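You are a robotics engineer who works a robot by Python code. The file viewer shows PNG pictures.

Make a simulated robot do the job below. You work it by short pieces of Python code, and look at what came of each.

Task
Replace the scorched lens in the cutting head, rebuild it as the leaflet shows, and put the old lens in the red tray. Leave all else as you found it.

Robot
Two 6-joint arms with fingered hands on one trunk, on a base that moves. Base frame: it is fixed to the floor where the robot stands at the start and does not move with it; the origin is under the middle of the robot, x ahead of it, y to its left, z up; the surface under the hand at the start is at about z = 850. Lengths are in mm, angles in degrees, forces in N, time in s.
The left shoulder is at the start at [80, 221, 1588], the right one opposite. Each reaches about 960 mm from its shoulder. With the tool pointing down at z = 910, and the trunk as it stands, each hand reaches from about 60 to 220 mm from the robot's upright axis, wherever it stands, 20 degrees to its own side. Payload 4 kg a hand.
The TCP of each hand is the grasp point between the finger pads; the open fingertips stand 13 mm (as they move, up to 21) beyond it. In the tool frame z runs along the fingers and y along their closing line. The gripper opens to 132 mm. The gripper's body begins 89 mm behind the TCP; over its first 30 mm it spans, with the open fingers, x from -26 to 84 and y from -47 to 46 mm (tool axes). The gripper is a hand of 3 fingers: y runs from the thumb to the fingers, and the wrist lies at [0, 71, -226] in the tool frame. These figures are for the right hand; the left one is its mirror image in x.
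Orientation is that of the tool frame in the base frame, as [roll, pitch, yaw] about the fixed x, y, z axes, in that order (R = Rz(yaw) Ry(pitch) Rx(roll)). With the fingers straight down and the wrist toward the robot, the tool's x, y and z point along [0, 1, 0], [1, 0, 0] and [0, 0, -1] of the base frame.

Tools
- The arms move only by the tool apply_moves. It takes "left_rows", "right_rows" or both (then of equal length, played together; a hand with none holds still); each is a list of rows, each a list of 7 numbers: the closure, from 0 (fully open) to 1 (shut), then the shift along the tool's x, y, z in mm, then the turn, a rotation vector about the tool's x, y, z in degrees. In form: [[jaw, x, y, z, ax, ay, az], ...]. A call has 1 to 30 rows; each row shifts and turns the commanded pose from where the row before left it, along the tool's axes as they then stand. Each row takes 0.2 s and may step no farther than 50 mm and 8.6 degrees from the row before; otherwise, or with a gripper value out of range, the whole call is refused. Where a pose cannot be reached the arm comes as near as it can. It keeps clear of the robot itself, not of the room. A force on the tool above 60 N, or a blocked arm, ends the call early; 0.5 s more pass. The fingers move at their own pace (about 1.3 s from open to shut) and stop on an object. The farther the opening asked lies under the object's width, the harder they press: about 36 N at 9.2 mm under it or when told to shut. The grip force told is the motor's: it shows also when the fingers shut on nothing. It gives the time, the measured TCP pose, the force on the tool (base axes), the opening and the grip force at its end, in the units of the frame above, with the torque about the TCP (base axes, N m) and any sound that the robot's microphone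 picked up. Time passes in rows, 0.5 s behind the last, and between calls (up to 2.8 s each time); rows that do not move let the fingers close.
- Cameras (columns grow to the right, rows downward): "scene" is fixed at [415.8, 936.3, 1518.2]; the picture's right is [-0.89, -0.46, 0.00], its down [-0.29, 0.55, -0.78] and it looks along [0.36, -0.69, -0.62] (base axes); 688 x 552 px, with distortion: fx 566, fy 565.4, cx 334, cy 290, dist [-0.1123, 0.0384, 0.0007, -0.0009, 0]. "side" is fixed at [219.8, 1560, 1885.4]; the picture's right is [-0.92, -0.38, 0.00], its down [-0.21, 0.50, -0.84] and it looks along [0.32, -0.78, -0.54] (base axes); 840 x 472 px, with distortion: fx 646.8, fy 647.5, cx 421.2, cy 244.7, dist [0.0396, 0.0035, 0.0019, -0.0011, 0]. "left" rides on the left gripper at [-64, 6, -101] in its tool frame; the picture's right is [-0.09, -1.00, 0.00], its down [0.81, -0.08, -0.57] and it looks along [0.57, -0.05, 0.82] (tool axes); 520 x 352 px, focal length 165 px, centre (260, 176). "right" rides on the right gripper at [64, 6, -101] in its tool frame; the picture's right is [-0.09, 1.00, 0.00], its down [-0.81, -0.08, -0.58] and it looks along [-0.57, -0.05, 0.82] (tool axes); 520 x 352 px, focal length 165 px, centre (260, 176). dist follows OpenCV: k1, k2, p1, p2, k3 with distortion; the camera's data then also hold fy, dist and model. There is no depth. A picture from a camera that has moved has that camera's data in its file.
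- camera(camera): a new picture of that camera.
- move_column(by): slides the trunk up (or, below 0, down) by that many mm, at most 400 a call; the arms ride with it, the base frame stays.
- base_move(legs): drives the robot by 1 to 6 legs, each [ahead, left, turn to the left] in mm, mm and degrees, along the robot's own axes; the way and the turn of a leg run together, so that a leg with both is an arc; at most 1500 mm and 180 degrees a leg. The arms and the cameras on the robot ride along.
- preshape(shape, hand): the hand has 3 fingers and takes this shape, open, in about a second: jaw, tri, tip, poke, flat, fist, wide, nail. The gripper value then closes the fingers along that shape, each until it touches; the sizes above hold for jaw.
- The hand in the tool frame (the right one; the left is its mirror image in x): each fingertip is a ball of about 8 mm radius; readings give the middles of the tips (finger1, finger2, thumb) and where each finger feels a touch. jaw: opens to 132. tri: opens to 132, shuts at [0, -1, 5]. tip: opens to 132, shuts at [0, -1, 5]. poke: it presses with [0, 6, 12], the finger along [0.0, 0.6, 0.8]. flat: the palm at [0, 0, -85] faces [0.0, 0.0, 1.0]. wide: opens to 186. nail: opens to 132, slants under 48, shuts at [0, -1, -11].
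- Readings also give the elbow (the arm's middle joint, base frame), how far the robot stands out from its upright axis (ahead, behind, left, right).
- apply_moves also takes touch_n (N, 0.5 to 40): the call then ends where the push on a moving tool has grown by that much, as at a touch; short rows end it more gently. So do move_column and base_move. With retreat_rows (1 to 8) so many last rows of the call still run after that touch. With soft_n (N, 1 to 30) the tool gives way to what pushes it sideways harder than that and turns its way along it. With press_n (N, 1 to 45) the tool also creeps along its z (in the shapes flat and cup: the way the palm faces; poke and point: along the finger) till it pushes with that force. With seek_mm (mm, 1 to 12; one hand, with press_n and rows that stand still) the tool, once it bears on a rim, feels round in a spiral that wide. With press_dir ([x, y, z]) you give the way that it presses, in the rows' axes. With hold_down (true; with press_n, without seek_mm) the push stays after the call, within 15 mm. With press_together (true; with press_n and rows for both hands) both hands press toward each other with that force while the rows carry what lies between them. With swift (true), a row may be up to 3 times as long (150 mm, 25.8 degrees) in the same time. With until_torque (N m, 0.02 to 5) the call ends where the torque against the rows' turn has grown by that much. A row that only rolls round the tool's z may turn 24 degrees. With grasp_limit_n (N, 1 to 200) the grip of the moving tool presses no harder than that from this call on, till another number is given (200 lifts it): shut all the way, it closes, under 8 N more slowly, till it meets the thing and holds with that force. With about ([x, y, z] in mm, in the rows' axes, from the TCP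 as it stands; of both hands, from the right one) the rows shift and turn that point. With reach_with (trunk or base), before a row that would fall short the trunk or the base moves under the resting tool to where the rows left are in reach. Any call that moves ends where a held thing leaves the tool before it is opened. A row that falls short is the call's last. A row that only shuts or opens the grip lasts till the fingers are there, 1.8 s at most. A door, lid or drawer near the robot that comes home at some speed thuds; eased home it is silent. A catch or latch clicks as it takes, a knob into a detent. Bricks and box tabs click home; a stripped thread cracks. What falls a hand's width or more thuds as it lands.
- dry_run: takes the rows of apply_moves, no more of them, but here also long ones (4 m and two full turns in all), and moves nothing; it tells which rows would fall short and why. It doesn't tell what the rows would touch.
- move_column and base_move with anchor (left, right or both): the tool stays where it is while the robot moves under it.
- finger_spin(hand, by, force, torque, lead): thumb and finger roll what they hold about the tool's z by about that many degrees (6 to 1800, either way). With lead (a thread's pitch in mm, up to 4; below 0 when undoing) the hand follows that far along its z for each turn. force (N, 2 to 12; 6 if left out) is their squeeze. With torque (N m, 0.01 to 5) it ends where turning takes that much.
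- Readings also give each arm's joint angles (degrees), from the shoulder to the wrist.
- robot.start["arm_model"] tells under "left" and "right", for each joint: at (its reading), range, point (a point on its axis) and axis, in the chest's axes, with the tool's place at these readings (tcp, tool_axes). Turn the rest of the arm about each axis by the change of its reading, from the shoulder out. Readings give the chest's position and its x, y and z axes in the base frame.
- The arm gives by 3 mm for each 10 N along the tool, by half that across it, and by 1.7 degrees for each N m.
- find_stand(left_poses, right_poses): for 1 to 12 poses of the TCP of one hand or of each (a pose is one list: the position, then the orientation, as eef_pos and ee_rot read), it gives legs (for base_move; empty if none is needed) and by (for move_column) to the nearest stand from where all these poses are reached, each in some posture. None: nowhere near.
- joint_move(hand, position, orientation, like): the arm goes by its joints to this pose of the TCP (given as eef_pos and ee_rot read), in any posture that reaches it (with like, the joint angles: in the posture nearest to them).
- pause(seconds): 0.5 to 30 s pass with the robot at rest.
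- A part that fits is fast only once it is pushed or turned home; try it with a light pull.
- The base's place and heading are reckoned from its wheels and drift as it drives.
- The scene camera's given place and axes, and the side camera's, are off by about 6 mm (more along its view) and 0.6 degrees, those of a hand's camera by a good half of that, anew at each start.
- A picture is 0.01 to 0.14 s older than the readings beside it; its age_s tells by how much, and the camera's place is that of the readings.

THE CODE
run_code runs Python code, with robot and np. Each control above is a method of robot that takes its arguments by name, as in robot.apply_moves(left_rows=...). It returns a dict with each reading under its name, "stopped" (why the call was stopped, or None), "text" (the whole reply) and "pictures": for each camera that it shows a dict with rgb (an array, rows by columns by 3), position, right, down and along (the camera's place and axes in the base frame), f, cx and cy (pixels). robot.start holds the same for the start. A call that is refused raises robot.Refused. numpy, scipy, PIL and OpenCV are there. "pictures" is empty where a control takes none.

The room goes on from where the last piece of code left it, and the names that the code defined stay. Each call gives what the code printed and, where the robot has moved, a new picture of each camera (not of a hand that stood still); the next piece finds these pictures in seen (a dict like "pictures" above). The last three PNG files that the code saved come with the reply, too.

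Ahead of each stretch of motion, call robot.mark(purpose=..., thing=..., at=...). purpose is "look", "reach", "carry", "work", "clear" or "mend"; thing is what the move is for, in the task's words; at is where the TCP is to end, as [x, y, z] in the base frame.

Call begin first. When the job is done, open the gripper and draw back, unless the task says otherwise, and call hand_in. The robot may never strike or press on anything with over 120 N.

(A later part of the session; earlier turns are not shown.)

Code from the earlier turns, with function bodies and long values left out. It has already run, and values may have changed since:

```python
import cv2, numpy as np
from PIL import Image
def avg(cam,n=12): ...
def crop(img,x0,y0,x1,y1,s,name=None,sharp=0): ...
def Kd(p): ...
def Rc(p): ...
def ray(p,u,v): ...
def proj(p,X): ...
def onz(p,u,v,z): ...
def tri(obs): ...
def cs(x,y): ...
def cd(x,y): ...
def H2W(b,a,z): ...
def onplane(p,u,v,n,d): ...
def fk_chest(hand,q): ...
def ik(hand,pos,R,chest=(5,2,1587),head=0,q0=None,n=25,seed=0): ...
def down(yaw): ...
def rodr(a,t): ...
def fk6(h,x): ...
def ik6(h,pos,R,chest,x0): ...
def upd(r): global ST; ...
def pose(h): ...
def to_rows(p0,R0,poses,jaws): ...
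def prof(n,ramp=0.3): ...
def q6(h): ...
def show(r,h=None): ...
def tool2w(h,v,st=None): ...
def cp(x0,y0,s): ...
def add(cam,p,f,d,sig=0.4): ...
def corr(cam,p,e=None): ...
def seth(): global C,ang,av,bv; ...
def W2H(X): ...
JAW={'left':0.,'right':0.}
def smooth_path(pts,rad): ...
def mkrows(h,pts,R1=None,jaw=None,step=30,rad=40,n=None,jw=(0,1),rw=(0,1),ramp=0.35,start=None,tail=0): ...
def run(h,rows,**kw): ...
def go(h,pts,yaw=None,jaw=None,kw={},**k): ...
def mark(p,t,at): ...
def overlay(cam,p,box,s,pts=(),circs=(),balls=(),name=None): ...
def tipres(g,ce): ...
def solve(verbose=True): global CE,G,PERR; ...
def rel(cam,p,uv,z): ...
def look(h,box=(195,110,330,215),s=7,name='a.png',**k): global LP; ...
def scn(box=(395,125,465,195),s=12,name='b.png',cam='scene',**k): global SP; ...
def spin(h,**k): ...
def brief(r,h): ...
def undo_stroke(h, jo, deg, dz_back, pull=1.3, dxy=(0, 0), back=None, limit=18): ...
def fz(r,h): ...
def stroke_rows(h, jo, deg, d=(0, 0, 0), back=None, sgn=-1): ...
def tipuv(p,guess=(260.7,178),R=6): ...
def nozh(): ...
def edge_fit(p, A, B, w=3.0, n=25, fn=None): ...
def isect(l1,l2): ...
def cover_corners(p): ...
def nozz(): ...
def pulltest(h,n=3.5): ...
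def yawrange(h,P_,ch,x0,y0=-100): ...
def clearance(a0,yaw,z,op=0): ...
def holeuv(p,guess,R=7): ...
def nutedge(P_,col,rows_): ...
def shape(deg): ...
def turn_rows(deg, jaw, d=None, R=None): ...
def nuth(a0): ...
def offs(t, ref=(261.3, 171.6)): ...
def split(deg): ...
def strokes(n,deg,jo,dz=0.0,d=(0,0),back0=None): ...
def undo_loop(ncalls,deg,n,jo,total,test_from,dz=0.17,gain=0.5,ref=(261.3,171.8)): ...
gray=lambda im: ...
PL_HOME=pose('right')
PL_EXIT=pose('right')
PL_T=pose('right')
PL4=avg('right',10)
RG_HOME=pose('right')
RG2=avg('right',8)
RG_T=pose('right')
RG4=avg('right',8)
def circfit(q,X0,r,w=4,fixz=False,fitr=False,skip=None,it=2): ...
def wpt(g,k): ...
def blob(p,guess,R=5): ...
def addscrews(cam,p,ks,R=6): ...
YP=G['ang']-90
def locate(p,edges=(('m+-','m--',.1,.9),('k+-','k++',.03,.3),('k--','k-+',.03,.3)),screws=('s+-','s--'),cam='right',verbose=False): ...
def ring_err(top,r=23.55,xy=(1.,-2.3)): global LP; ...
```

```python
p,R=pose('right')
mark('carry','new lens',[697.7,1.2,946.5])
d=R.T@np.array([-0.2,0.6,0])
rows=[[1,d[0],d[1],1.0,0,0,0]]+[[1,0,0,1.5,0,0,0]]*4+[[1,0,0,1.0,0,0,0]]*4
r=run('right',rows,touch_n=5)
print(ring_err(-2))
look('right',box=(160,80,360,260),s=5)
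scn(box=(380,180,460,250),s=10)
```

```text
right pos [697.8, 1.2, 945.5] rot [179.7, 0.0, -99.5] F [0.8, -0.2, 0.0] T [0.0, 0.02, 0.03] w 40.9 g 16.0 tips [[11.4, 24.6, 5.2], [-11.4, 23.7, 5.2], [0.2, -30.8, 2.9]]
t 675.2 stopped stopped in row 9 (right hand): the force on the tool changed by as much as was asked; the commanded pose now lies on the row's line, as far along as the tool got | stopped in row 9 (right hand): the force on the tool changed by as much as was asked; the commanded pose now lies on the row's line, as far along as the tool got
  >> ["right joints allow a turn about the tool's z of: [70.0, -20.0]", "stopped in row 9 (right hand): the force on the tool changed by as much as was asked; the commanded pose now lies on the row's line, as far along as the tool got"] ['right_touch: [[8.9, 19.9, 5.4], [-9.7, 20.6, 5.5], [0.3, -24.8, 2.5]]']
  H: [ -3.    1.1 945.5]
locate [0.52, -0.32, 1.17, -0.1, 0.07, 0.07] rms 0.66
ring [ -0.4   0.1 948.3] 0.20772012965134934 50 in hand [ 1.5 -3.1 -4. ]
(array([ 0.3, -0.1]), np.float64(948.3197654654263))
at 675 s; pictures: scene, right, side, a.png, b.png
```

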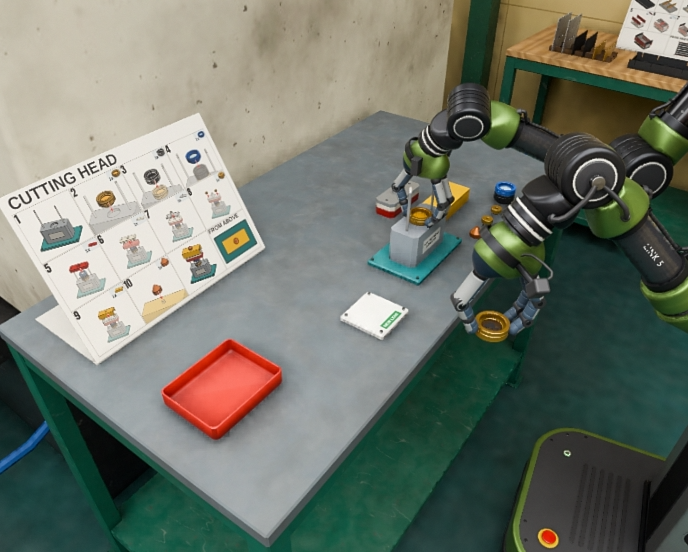

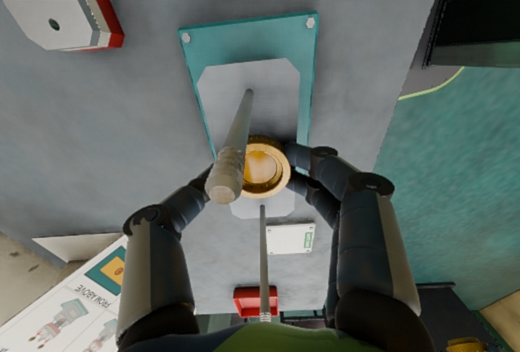

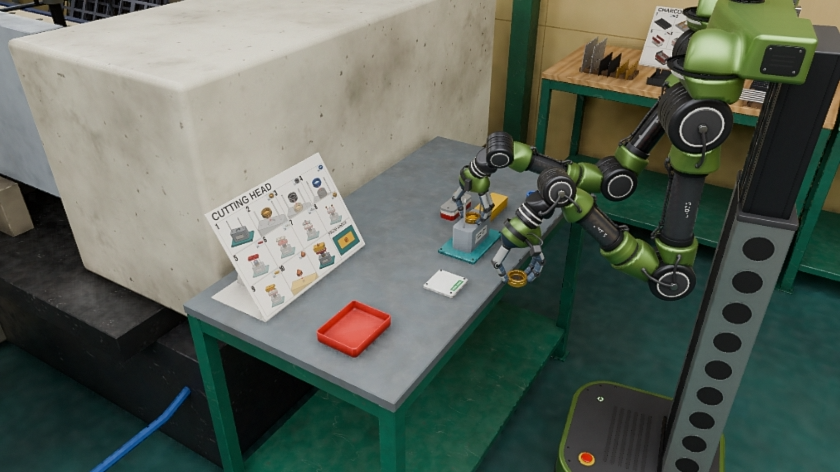

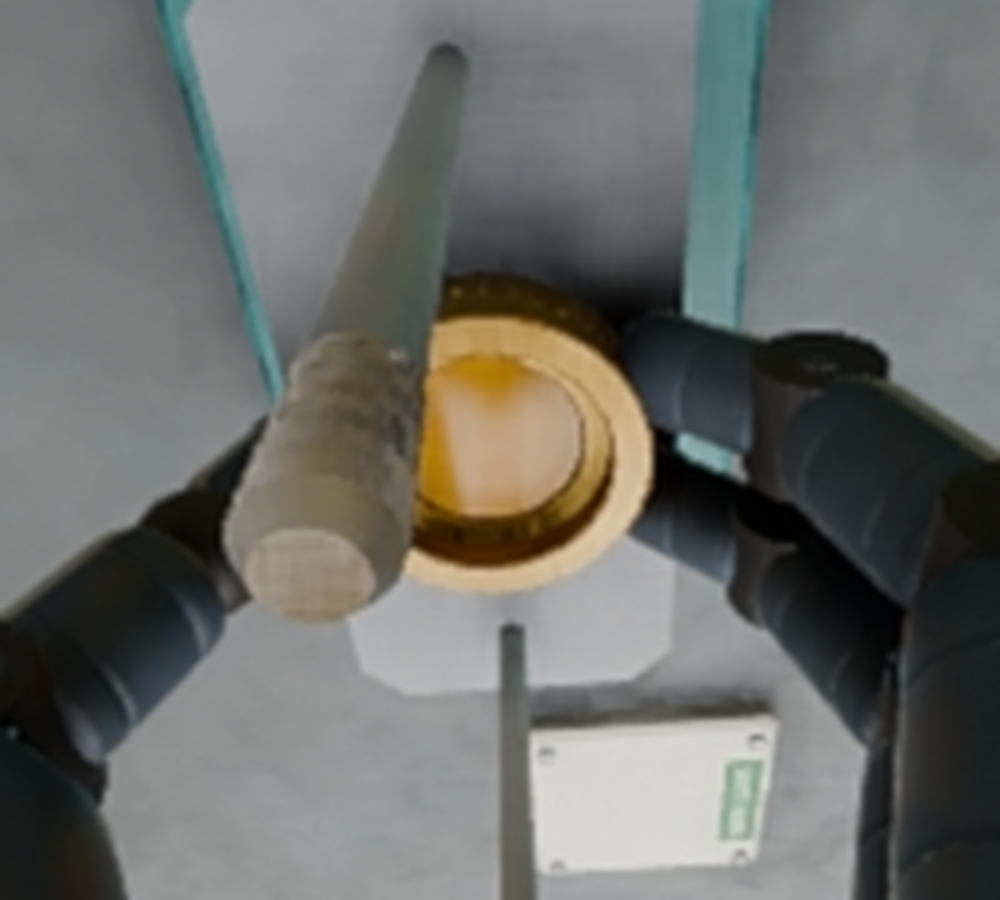

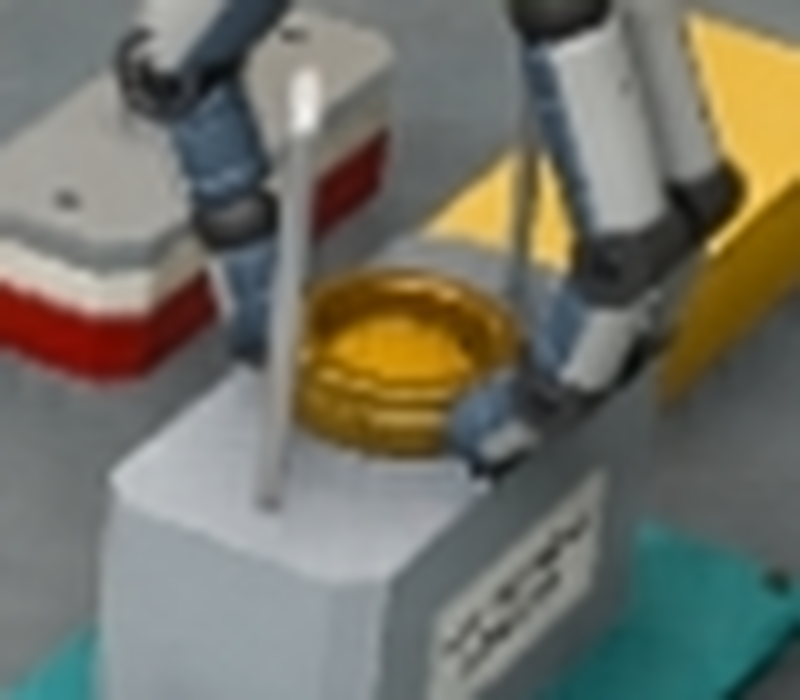

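```python
P=avg('scene',16)
src=np.float32([[0,196],[197,114],[265,249],[98,362]]); src[0]=[-5,199]
dst=np.float32([[0,0],[1400,0],[1400,1000],[0,1000]])
M=cv2.getPerspectiveTransform(src,dst)
w=cv2.warpPerspective(P['rgb'],M,(1400,1000),flags=cv2.INTER_CUBIC)
Image.fromarray(w).save('a.png')
Image.fromarray(crop(RG4['rgb'],160,80,360,260,5)).save('b.png')
Image.fromarray(crop(RG2['rgb'],160,80,360,260,5)).save('c.png')
print(RG_T,RG_HOME)
```

```text
(array([ 589.5, -307.2,  869. ]), array([[-0.5, -0.9,  0. ],
       [-0.9,  0.5, -0. ],
       [ 0. , -0. , -1. ]])) (array([701.2,   1.2, 961.9]), array([[-0.2, -1. , -0. ],
       [-1. ,  0.2, -0. ],
       [ 0. ,  0. , -1. ]]))
at 675 s; pictures: a.png, b.png, c.png
```

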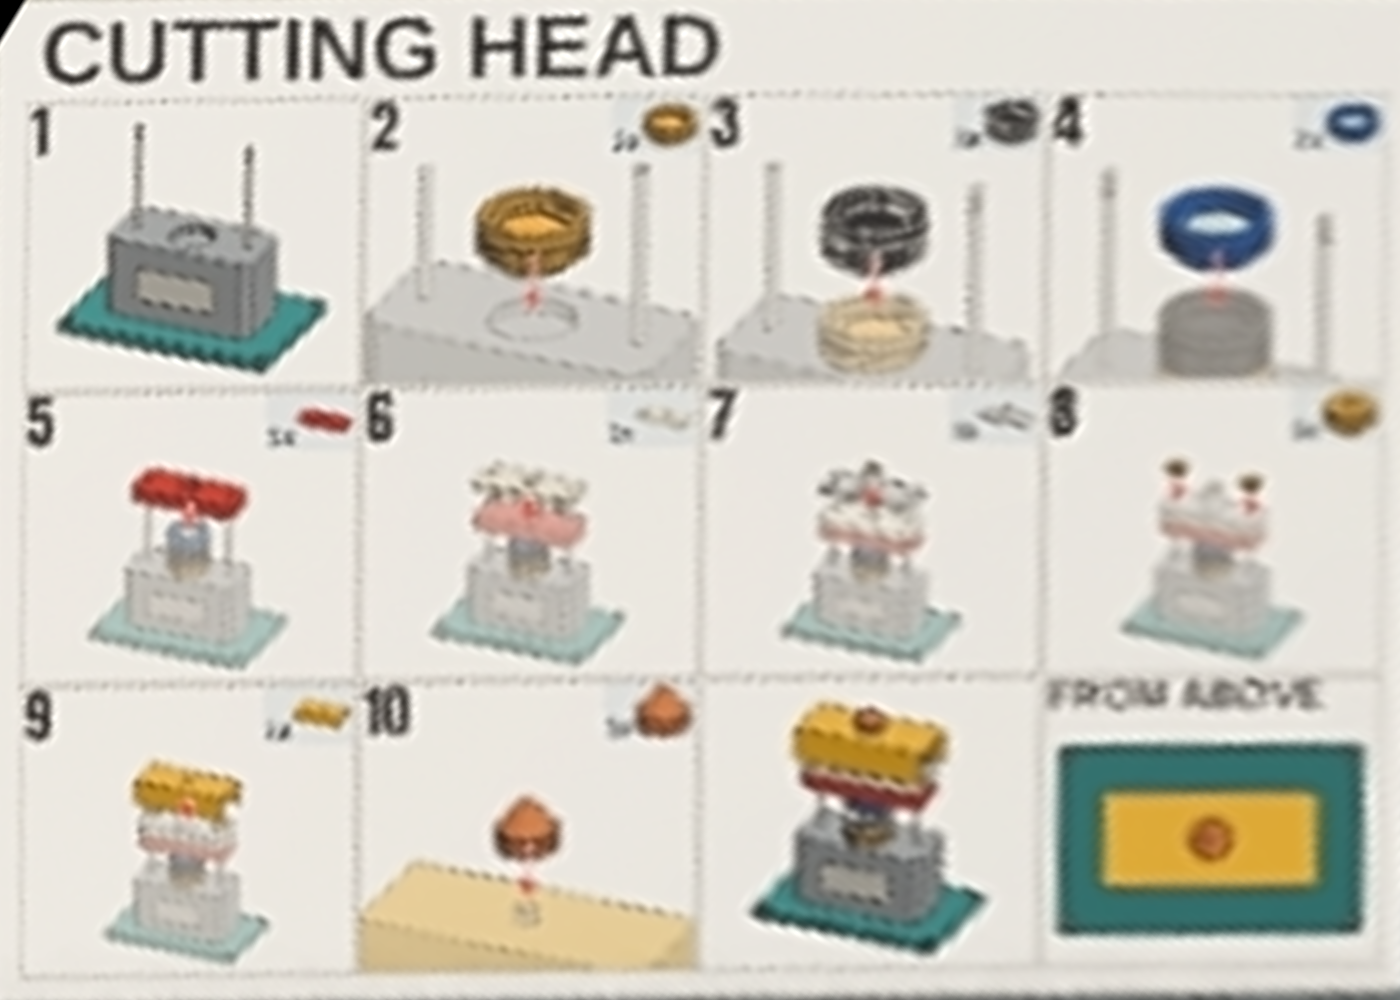

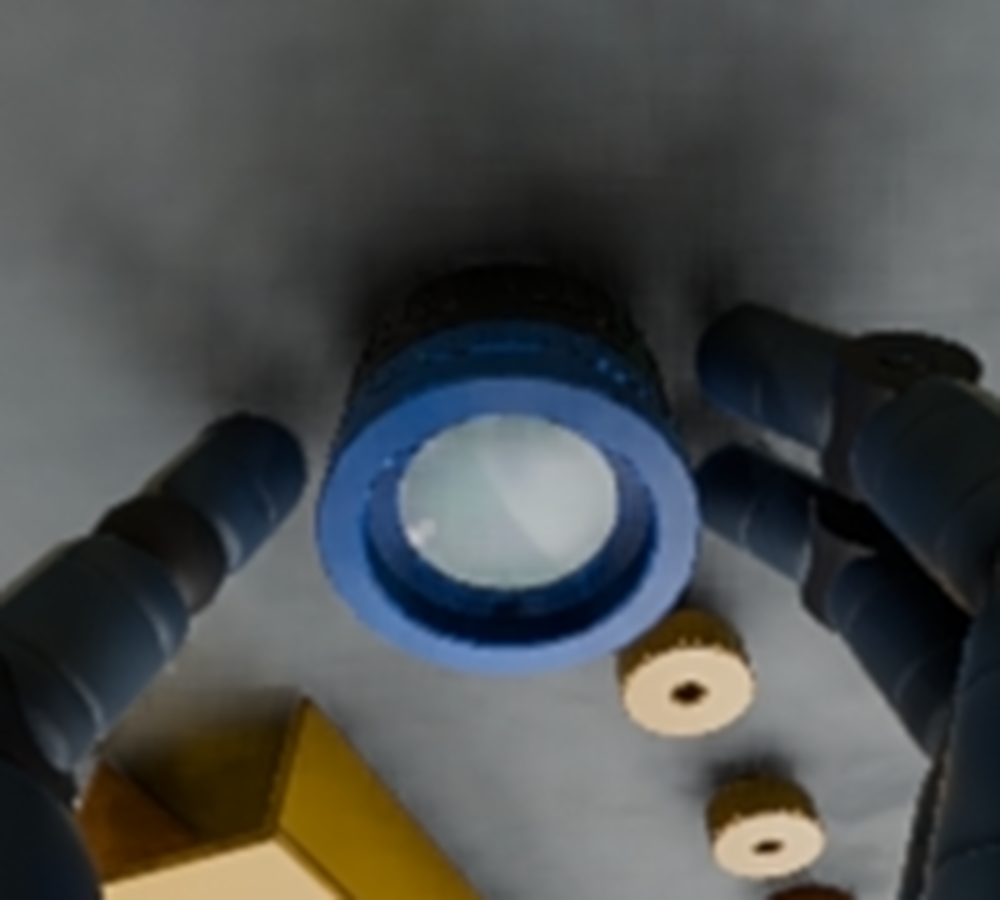

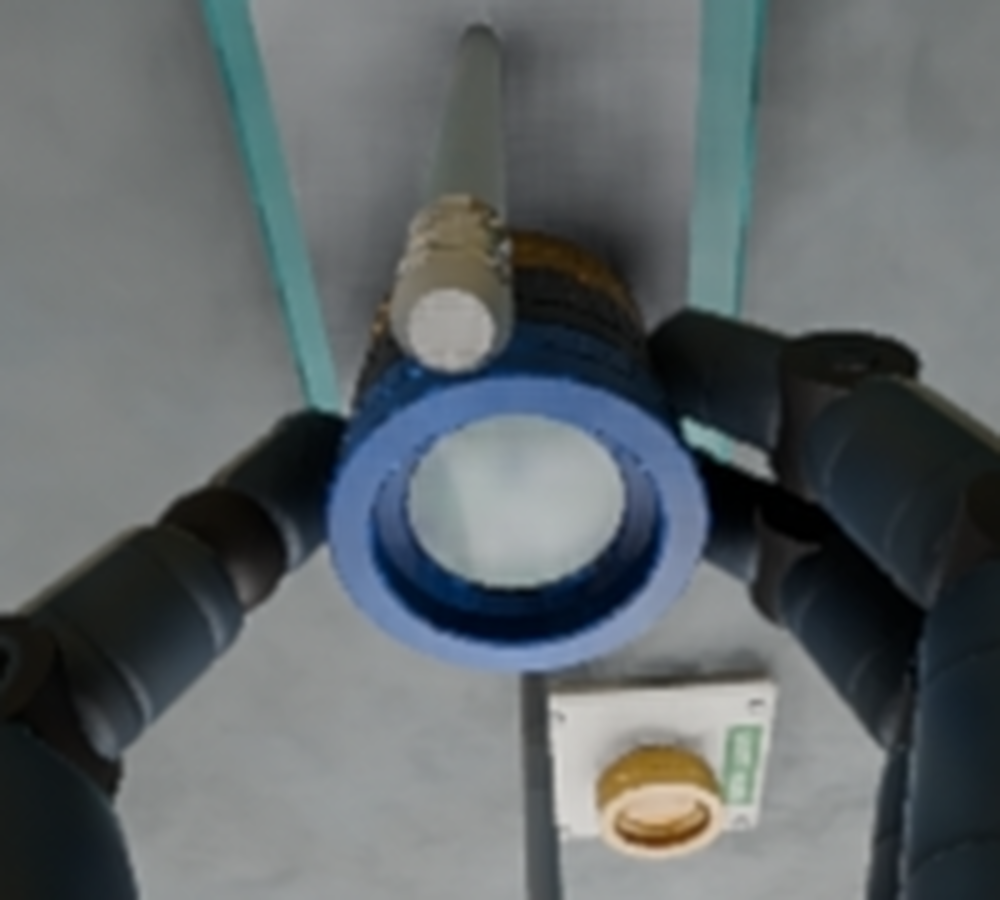

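```python
p,R=pose('right')
mark('clear','new lens',[p[0],p[1],1062])
r=robot.apply_moves(right_rows=[[0.55,0,0,0,0,0,0]]); JAW['right']=0.55; brief(r,'right')
LN5=avg('right',4)
T=RG_T[0]
mark('reach','black and blue rings',[T[0],T[1],870.5])
p,R=pose('right')
rows=mkrows('right',[[p[0],p[1],1068],[T[0]+25,T[1]+70,1068],[T[0],T[1],990],[T[0],T[1],905]],down(-118),step=36,rad=30,rw=(0.3,0.85))
print(len(rows))
r=run('right',rows)
q=corr('right',avg('right',4))
print(circfit(q,np.array([T[0]+2,T[1]-1,889.]),23.55))
print(circfit(corr('right',RG4),np.array([T[0]+2,T[1]-1,889.]),23.55))
look('right',box=(160,60,360,240),s=5)
scn(box=(380,180,460,250),s=10)
```

```text
pos [697.6, 1.3, 945.6] yaw -99.5 F [-0.03, 0.08, -0.04] Tz 0.01 w 59.5 g 0.1 touch None t 676.5 None 
22
right pos [590.8, -306.3, 901.9] rot [-180.0, 0.1, -118.0] F [0.6, -0.3, 0.4] T [0.02, 0.03, -0.02] w 59.4 g 0.0 tips [[11.8, 36.3, 5.4], [-12.2, 38.3, 4.0], [0.2, -39.1, 3.9]]
t 682.1 stopped None | chest axes: [[1.0, 0.0004, -0.0015], [-0.0004, 1.0, -0.0001], [0.0015, 0.0001, 1.0]]
  >> ["right joints allow a turn about the tool's z of: [80.0, -10.0]"] []
  H: [ -57.3 -320.   901.9]
(array([ 588.3, -308.8,  889.6]), 23.55, 0.18914512709045006, 60)
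(array([ 588.9, -308.5,  890.1]), 23.55, 0.16478422368406598, 60)
at 682 s; pictures: scene, right, side, a.png, b.png
```

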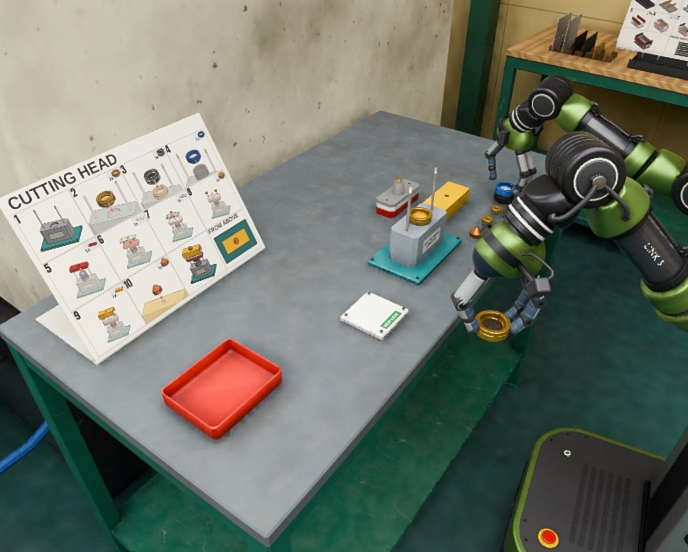

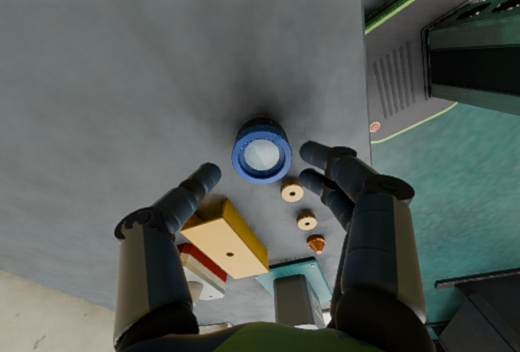

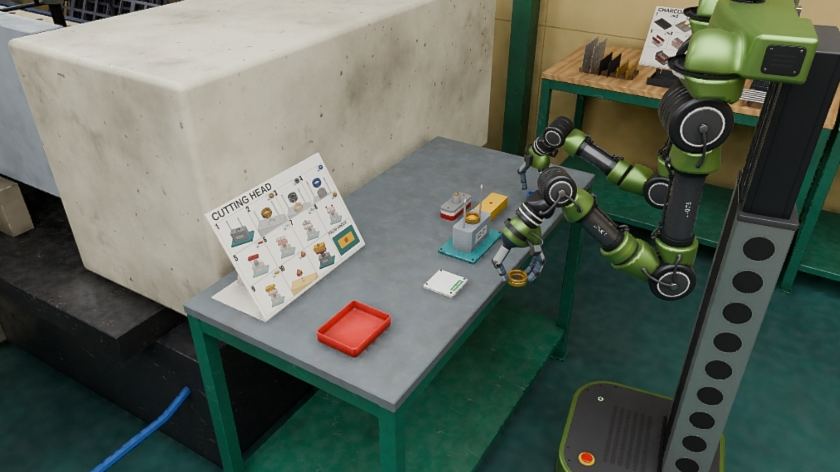

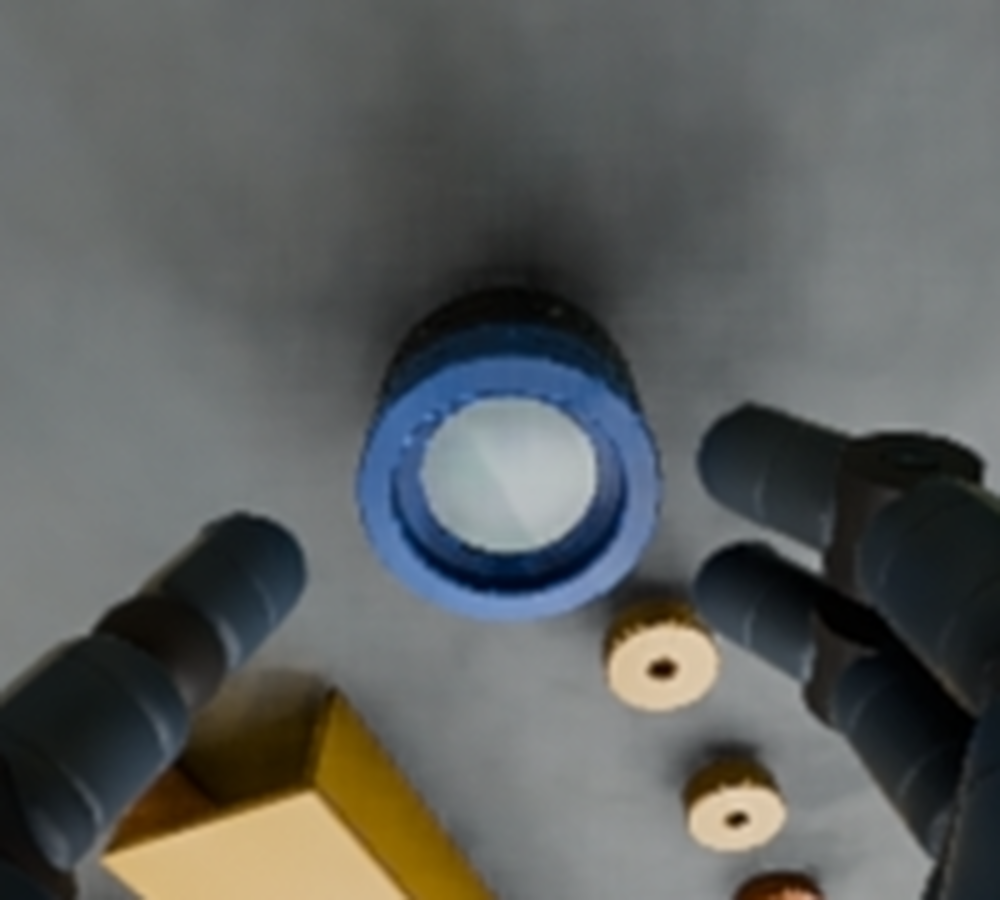

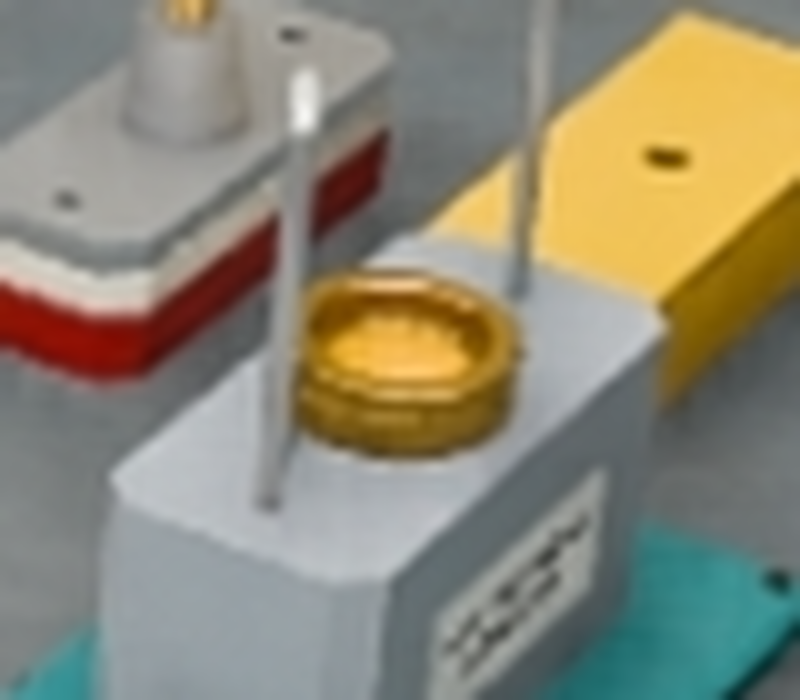

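```python
r=go('right',[[587.9,-307.1,871.0]],step=12)
r=robot.apply_moves(right_rows=[[1,0,0,0,0,0,0]],grasp_limit_n=16); JAW['right']=1; show(r,'right'); print(r['right_touch'])
look('right',box=(160,80,360,260),s=5)
p,R=pose('right'); X=circfit(corr('right',LP),np.array([588.5,-308.5,889.5]),23.55); print(X, R.T@(X[0]-p))
```

```text
right pos [588.1, -306.2, 873.0] rot [-180.0, 0.1, -118.0] F [-0.5, -0.6, 0.0] T [0.0, -0.01, 0.04] w 59.4 g 0.2 tips [[11.8, 36.3, 5.4], [-12.2, 38.3, 4.0], [0.2, -39.1, 3.9]]
t 683.4 stopped None | chest axes: [[1.0, 0.0004, -0.0014], [-0.0004, 1.0, -0.0001], [0.0014, 0.0001, 1.0]]
  >> ["right joints allow a turn about the tool's z of: [80.0, -10.0]"] []
  H: [ -60.  -320.3  873. ]
right pos [588.2, -306.3, 873.0] rot [-180.0, 0.1, -118.0] F [0.8, -0.6, 0.0] T [-0.01, 0.02, -0.01] w 41.5 g 16.4 tips [[12.2, 28.7, 5.0], [-12.2, 27.1, 4.6], [-0.5, -28.7, 3.1]]
t 684.8 stopped None | chest axes: [[1.0, 0.0004, -0.0016], [-0.0004, 1.0, 0.0], [0.0016, 0.0, 1.0]]
[[10.0, 23.5, 5.6], [-10.1, 22.3, 5.1], [1.3, -22.0, 3.9]]
(array([ 586.3, -308.4,  891.3]), 23.55, 0.1453728744477445, 60) [  2.7   0.7 -18.3]
at 685 s; pictures: scene, right, side, a.png
```

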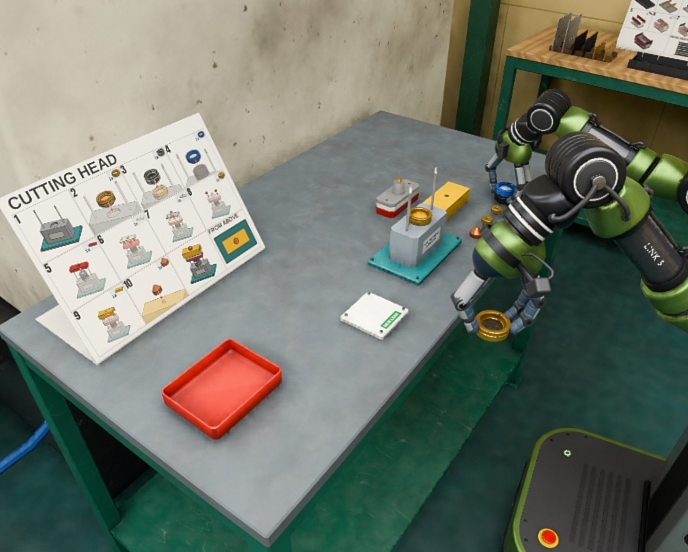

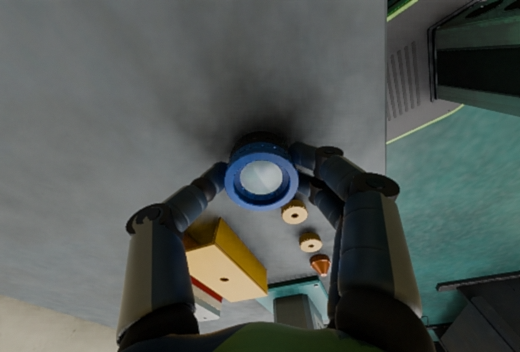

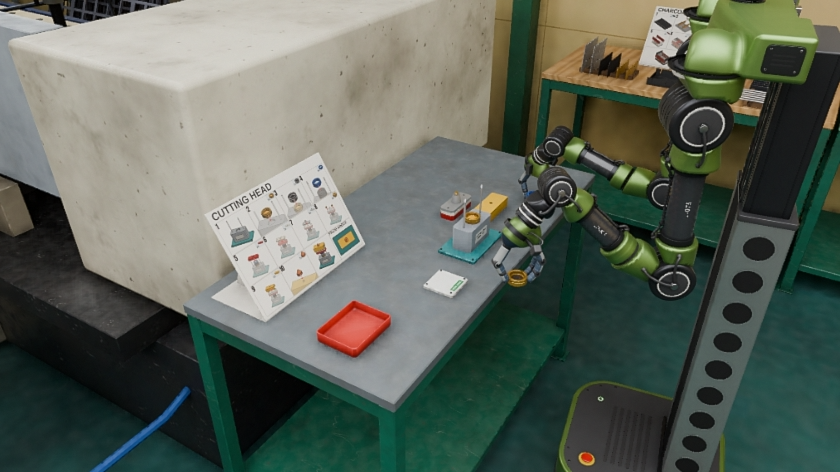

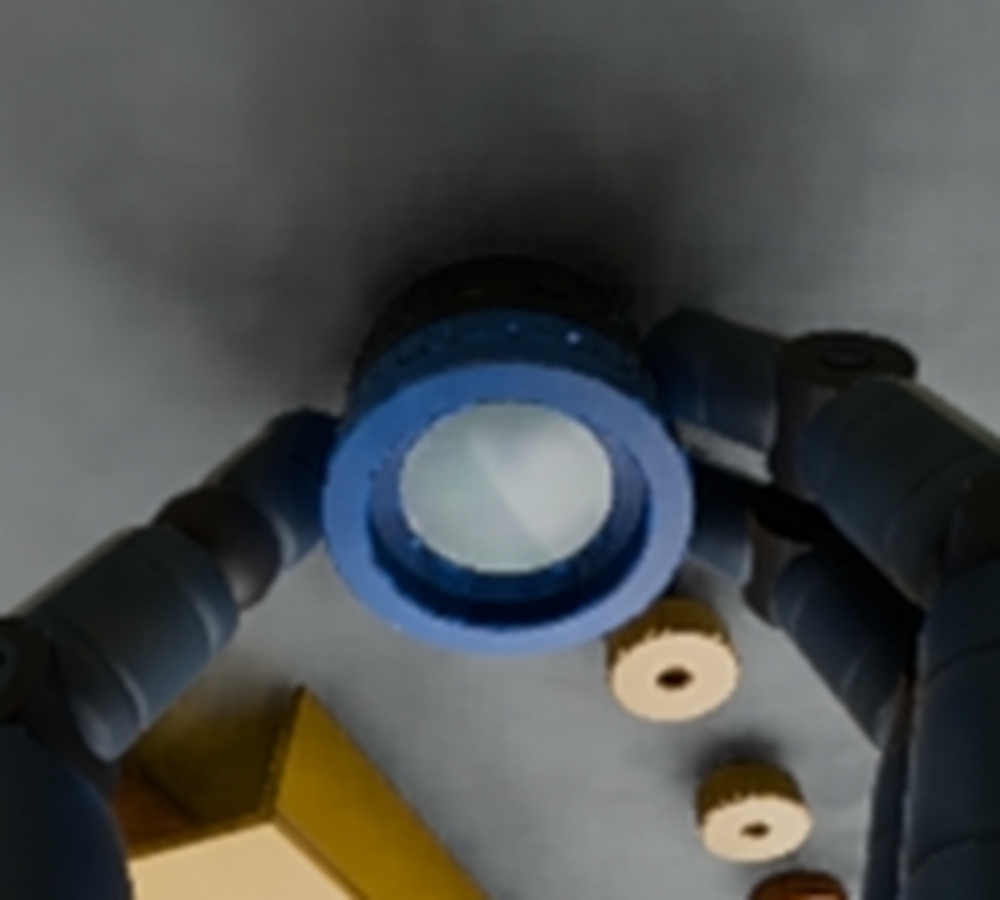

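```python
mark('carry','black and blue rings',[701.6,1.9,963.5])
p,R=pose('right')
rows=mkrows('right',[[p[0],p[1],960],[p[0]+30,p[1]+90,1070],[701.6,1.9,1070],[701.6,1.9,977]],down(YP),step=32,rad=28,rw=(0.15,0.7))
print(len(rows))
r=run('right',rows)
print(ring_err(-18.3,xy=(2.7,0.7)))
look('right',box=(160,80,360,260),s=5)
scn(box=(380,165,460,245),s=10)
```

```text
24
right pos [701.3, 0.4, 978.8] rot [-179.9, 0.0, -99.6] F [-0.3, -1.0, -0.5] T [-0.01, -0.02, 0.01] w 41.0 g 15.8 tips [[11.8, 27.8, 5.2], [-12.2, 27.1, 4.6], [0.1, -28.3, 2.5]]
t 690.7 stopped None | chest axes: [[1.0, 0.0004, -0.0021], [-0.0004, 1.0, -0.0008], [0.0021, 0.0008, 1.0]]
  >> ["right joints allow a turn about the tool's z of: [60.0, -20.0]"] ['right_touch: [[9.9, 22.8, 5.0], [-9.9, 21.5, 4.8], [1.4, -22.4, 3.4]]']
  H: [  0.5   0.9 978.8]
locate [0.5, 0.29, 1.05, -0.09, 0.07, 0.04] rms 0.45
ring [ -0.5  -1.1 995.6] 0.16093763193673283 60 in hand [  2.8   0.6 -17.5]
(array([0.7, 1. ]), np.float64(995.5705927831611))
at 691 s; pictures: scene, right, side, a.png, b.png
```

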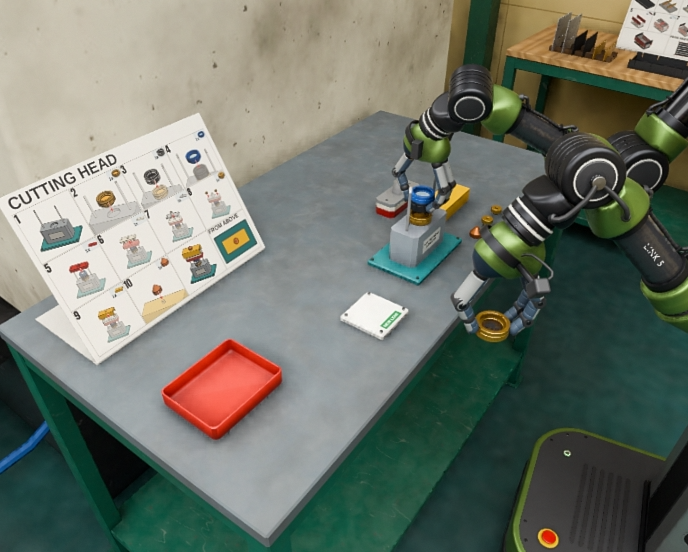

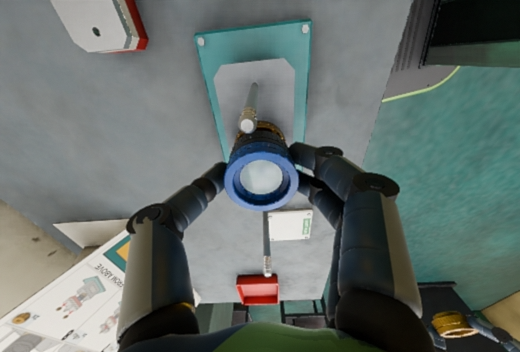

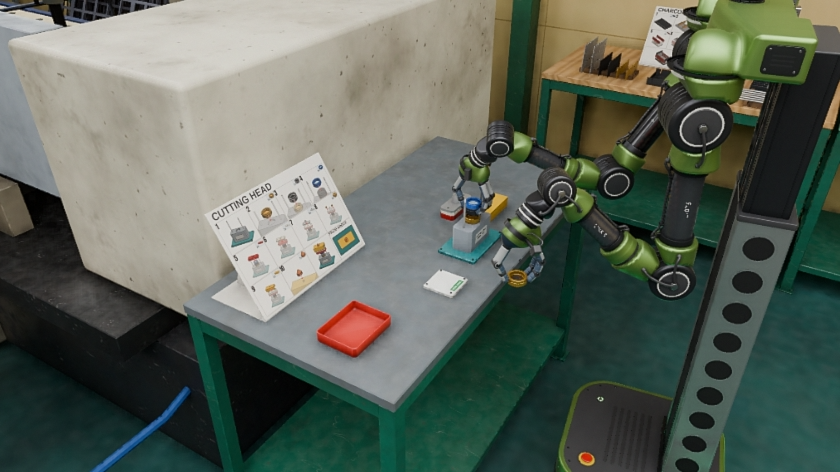

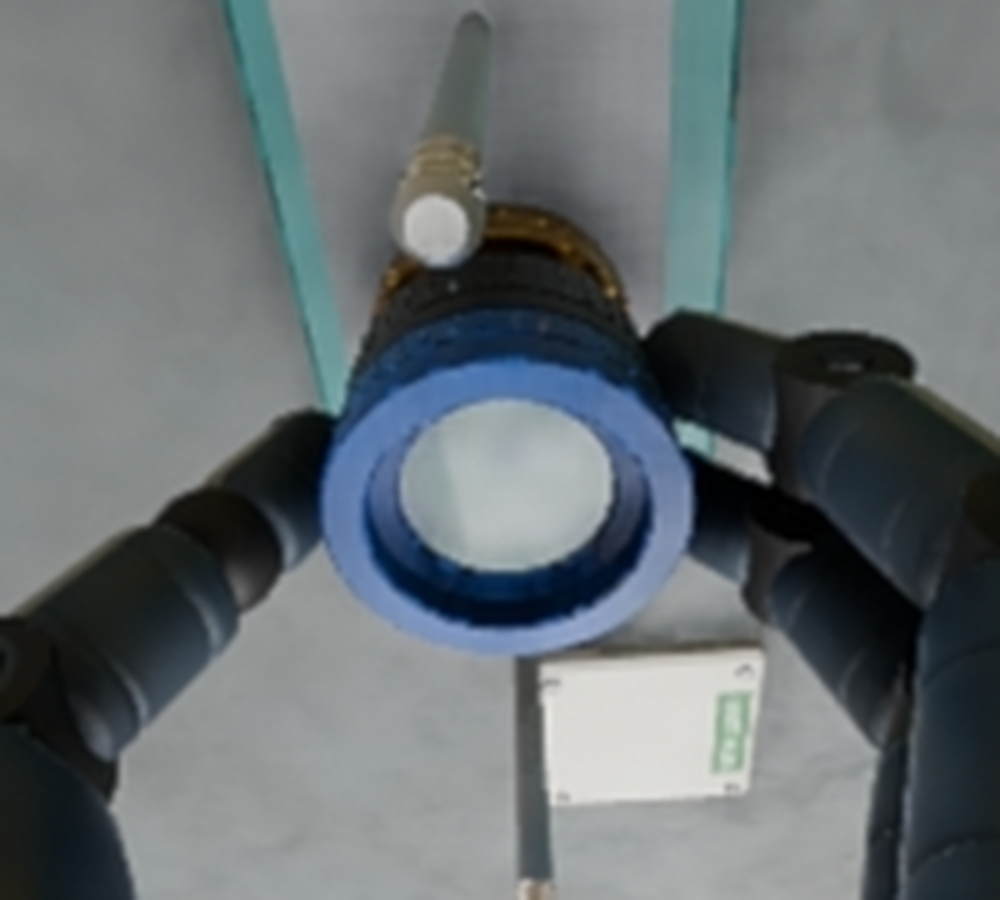

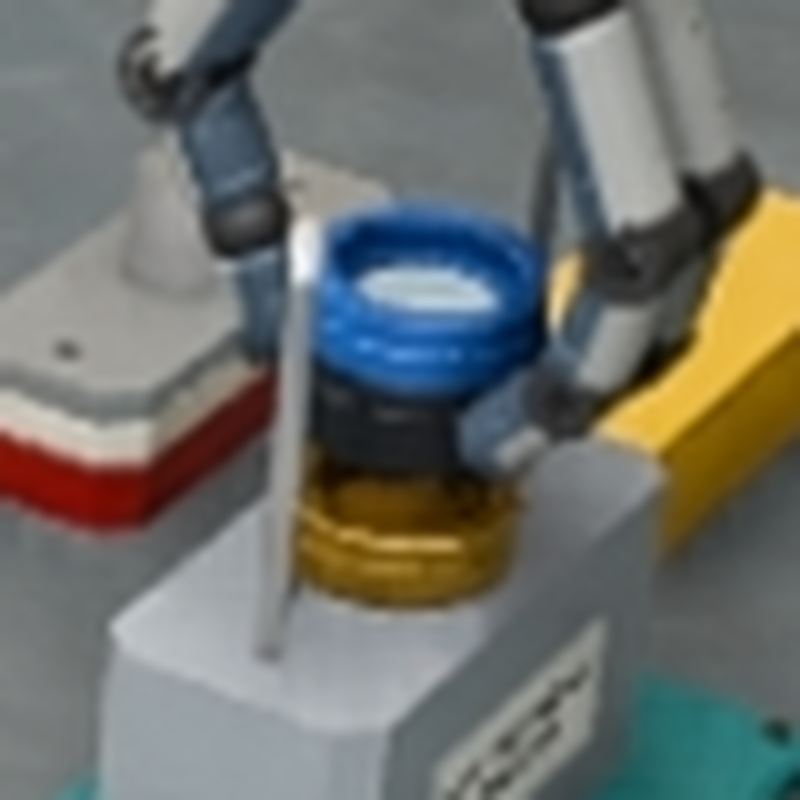

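```python
p,R=pose('right')
d=R.T@np.array([0.4,1.0,0])
rows=[[1,d[0]*.6,d[1]*.6,2.5,0,0,0],[1,d[0]*.4,d[1]*.4,2.5,0,0,0],[1,0,0,2,0,0,0]]+[[1,0,0,1.5,0,0,0]]*4+[[1,0,0,1.0,0,0,0]]*5
r=run('right',rows,touch_n=5)
print(ring_err(-17.5,xy=(2.8,0.6)))
look('right',box=(160,80,360,260),s=5)
scn(box=(380,165,460,245),s=10)
```

```text
right pos [701.9, 2.5, 964.9] rot [179.9, 0.0, -99.6] F [0.0, -0.2, 0.6] T [0.03, 0.04, 0.02] w 41.0 g 15.9 tips [[11.8, 27.8, 5.2], [-12.2, 27.1, 4.6], [0.1, -28.3, 2.5]]
t 693.5 stopped stopped in row 12 (right hand): the force on the tool changed by as much as was asked; the commanded pose now lies on the row's line, as far along as the tool got | stopped in row 12 (right hand): the force on the tool changed by as much as was asked; the commanded pose now lies on the row's line, as far along as the tool got
  >> ["right joints allow a turn about the tool's z of: [60.0, -20.0]", "stopped in row 12 (right hand): the force on the tool changed by as much as was asked; the commanded pose now lies on the row's line, as far along as the tool got"] ['right_touch: [[10.4, 23.3, 4.8], [-9.7, 20.8, 5.8], [0.9, -23.4, 2.8]]']
  H: [  0.8   3.  964.9]
locate [-0.71, 0.7, 0.69, -0.02, 0.03, -0.02] rms 0.3
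ring [  0.1   0.3 981.9] 0.18081798157827222 60 in hand [  3.6   1.6 -17.2]
(array([-0.1, -0.3]), np.float64(981.9047452812987))
at 694 s; pictures: scene, right, side, a.png, b.png
```

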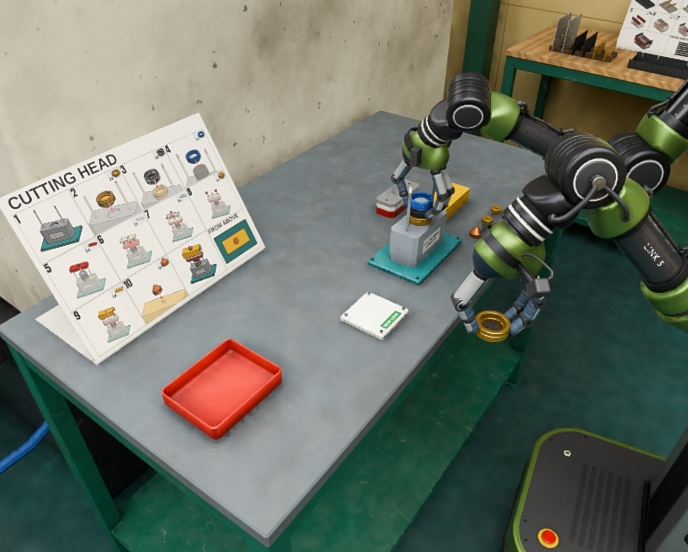

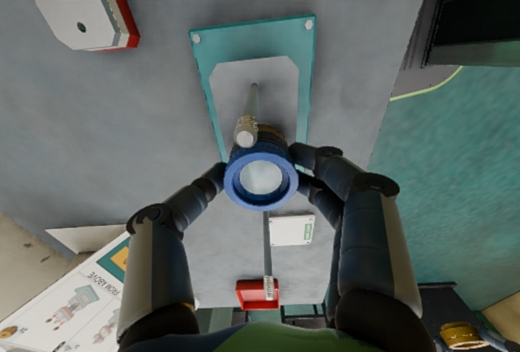

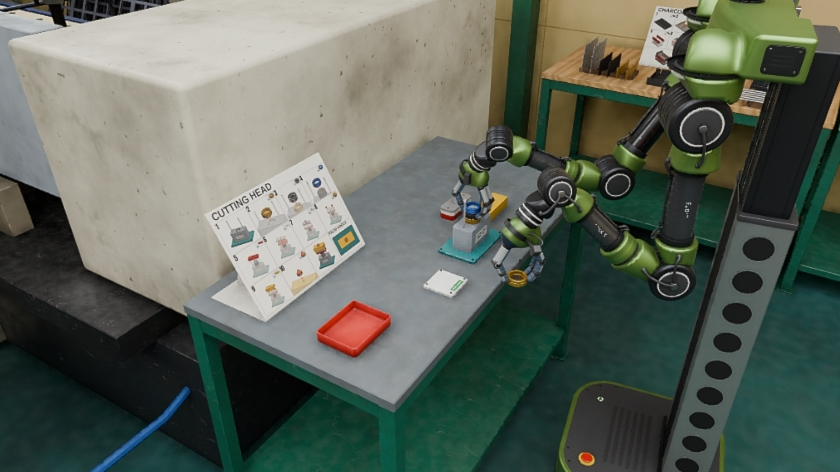

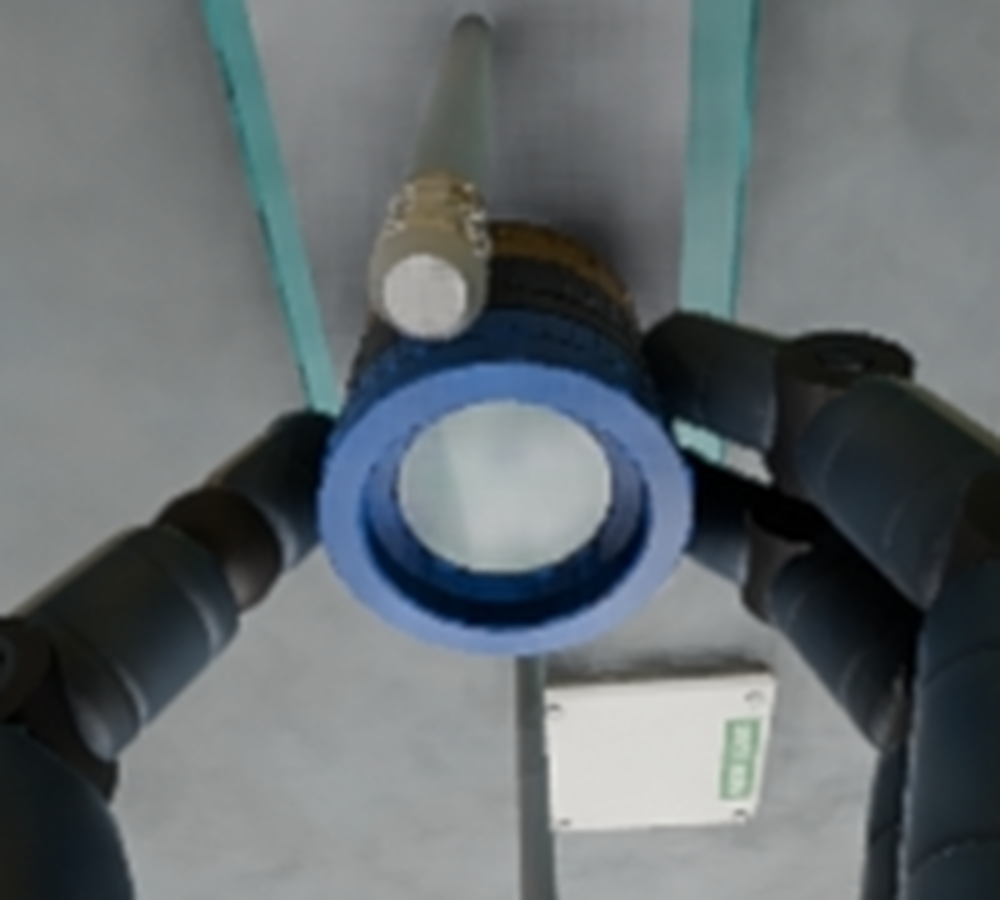

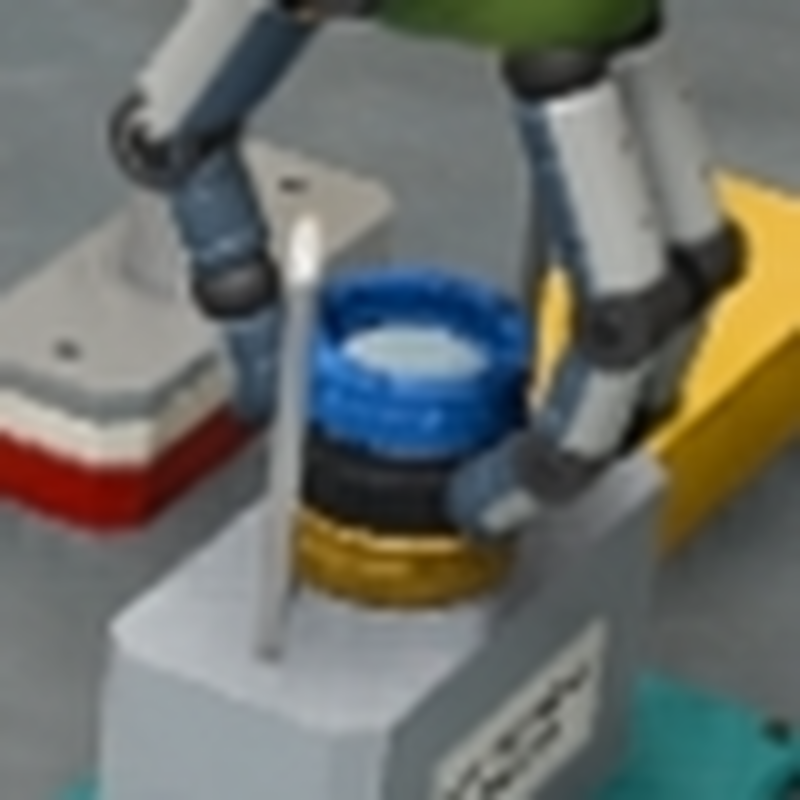

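```python
q=locate(RG2,verbose=True); X=circfit(q,H2W(0,0,981),23.55); print('before',W2H(X[0]))
p,R=pose('right')
mark('clear','black and blue rings',[p[0],p[1],1062])
r=robot.apply_moves(right_rows=[[0.55,0,0,0,0,0,0]]); JAW['right']=0.55; brief(r,'right')
print(ring_err(-17.5,xy=(2.8,0.6)))
Image.fromarray(crop(PL4['rgb'],130,40,390,300,4)).save('c.png')
print(PL_T,PL_HOME,PL_EXIT)
```

```text
locate [0.2, 1.16, 0.22, -0.07, 0.04, 0.02] rms 0.45
before [ -0.4  -0.2 982.3]
 pos [700.9, 1.9, 962.3] yaw -99.6 F [0.31, 0.27, 0.45] Tz -0.03 w 58.8 g 0.1 touch None t 694.9 None 
locate [0.27, -0.02, -0.15, -0.07, 0.03, 0.02] rms 0.29
ring [ -0.5  -2.  978.4] 0.3574786910205372 54 in hand [  4.3   0.2 -15.9]
(array([0.9, 1.9]), np.float64(978.3556205000417))
(array([ 809.4, -172.2,  866.4]), array([[-0.2, -1. ,  0. ],
       [-1. ,  0.2,  0. ],
       [-0. , -0. , -1. ]])) (array([699.9,  -0.4, 995.9]), array([[-0.2, -1. , -0. ],
       [-1. ,  0.2, -0. ],
       [ 0. ,  0. , -1. ]])) (array([ 700.4,    0. , 1039.2]), array([[-0.2, -1. ,  0. ],
       [-1. ,  0.2, -0. ],
       [ 0. , -0. , -1. ]]))
at 695 s; pictures: scene, right, side, c.png
```

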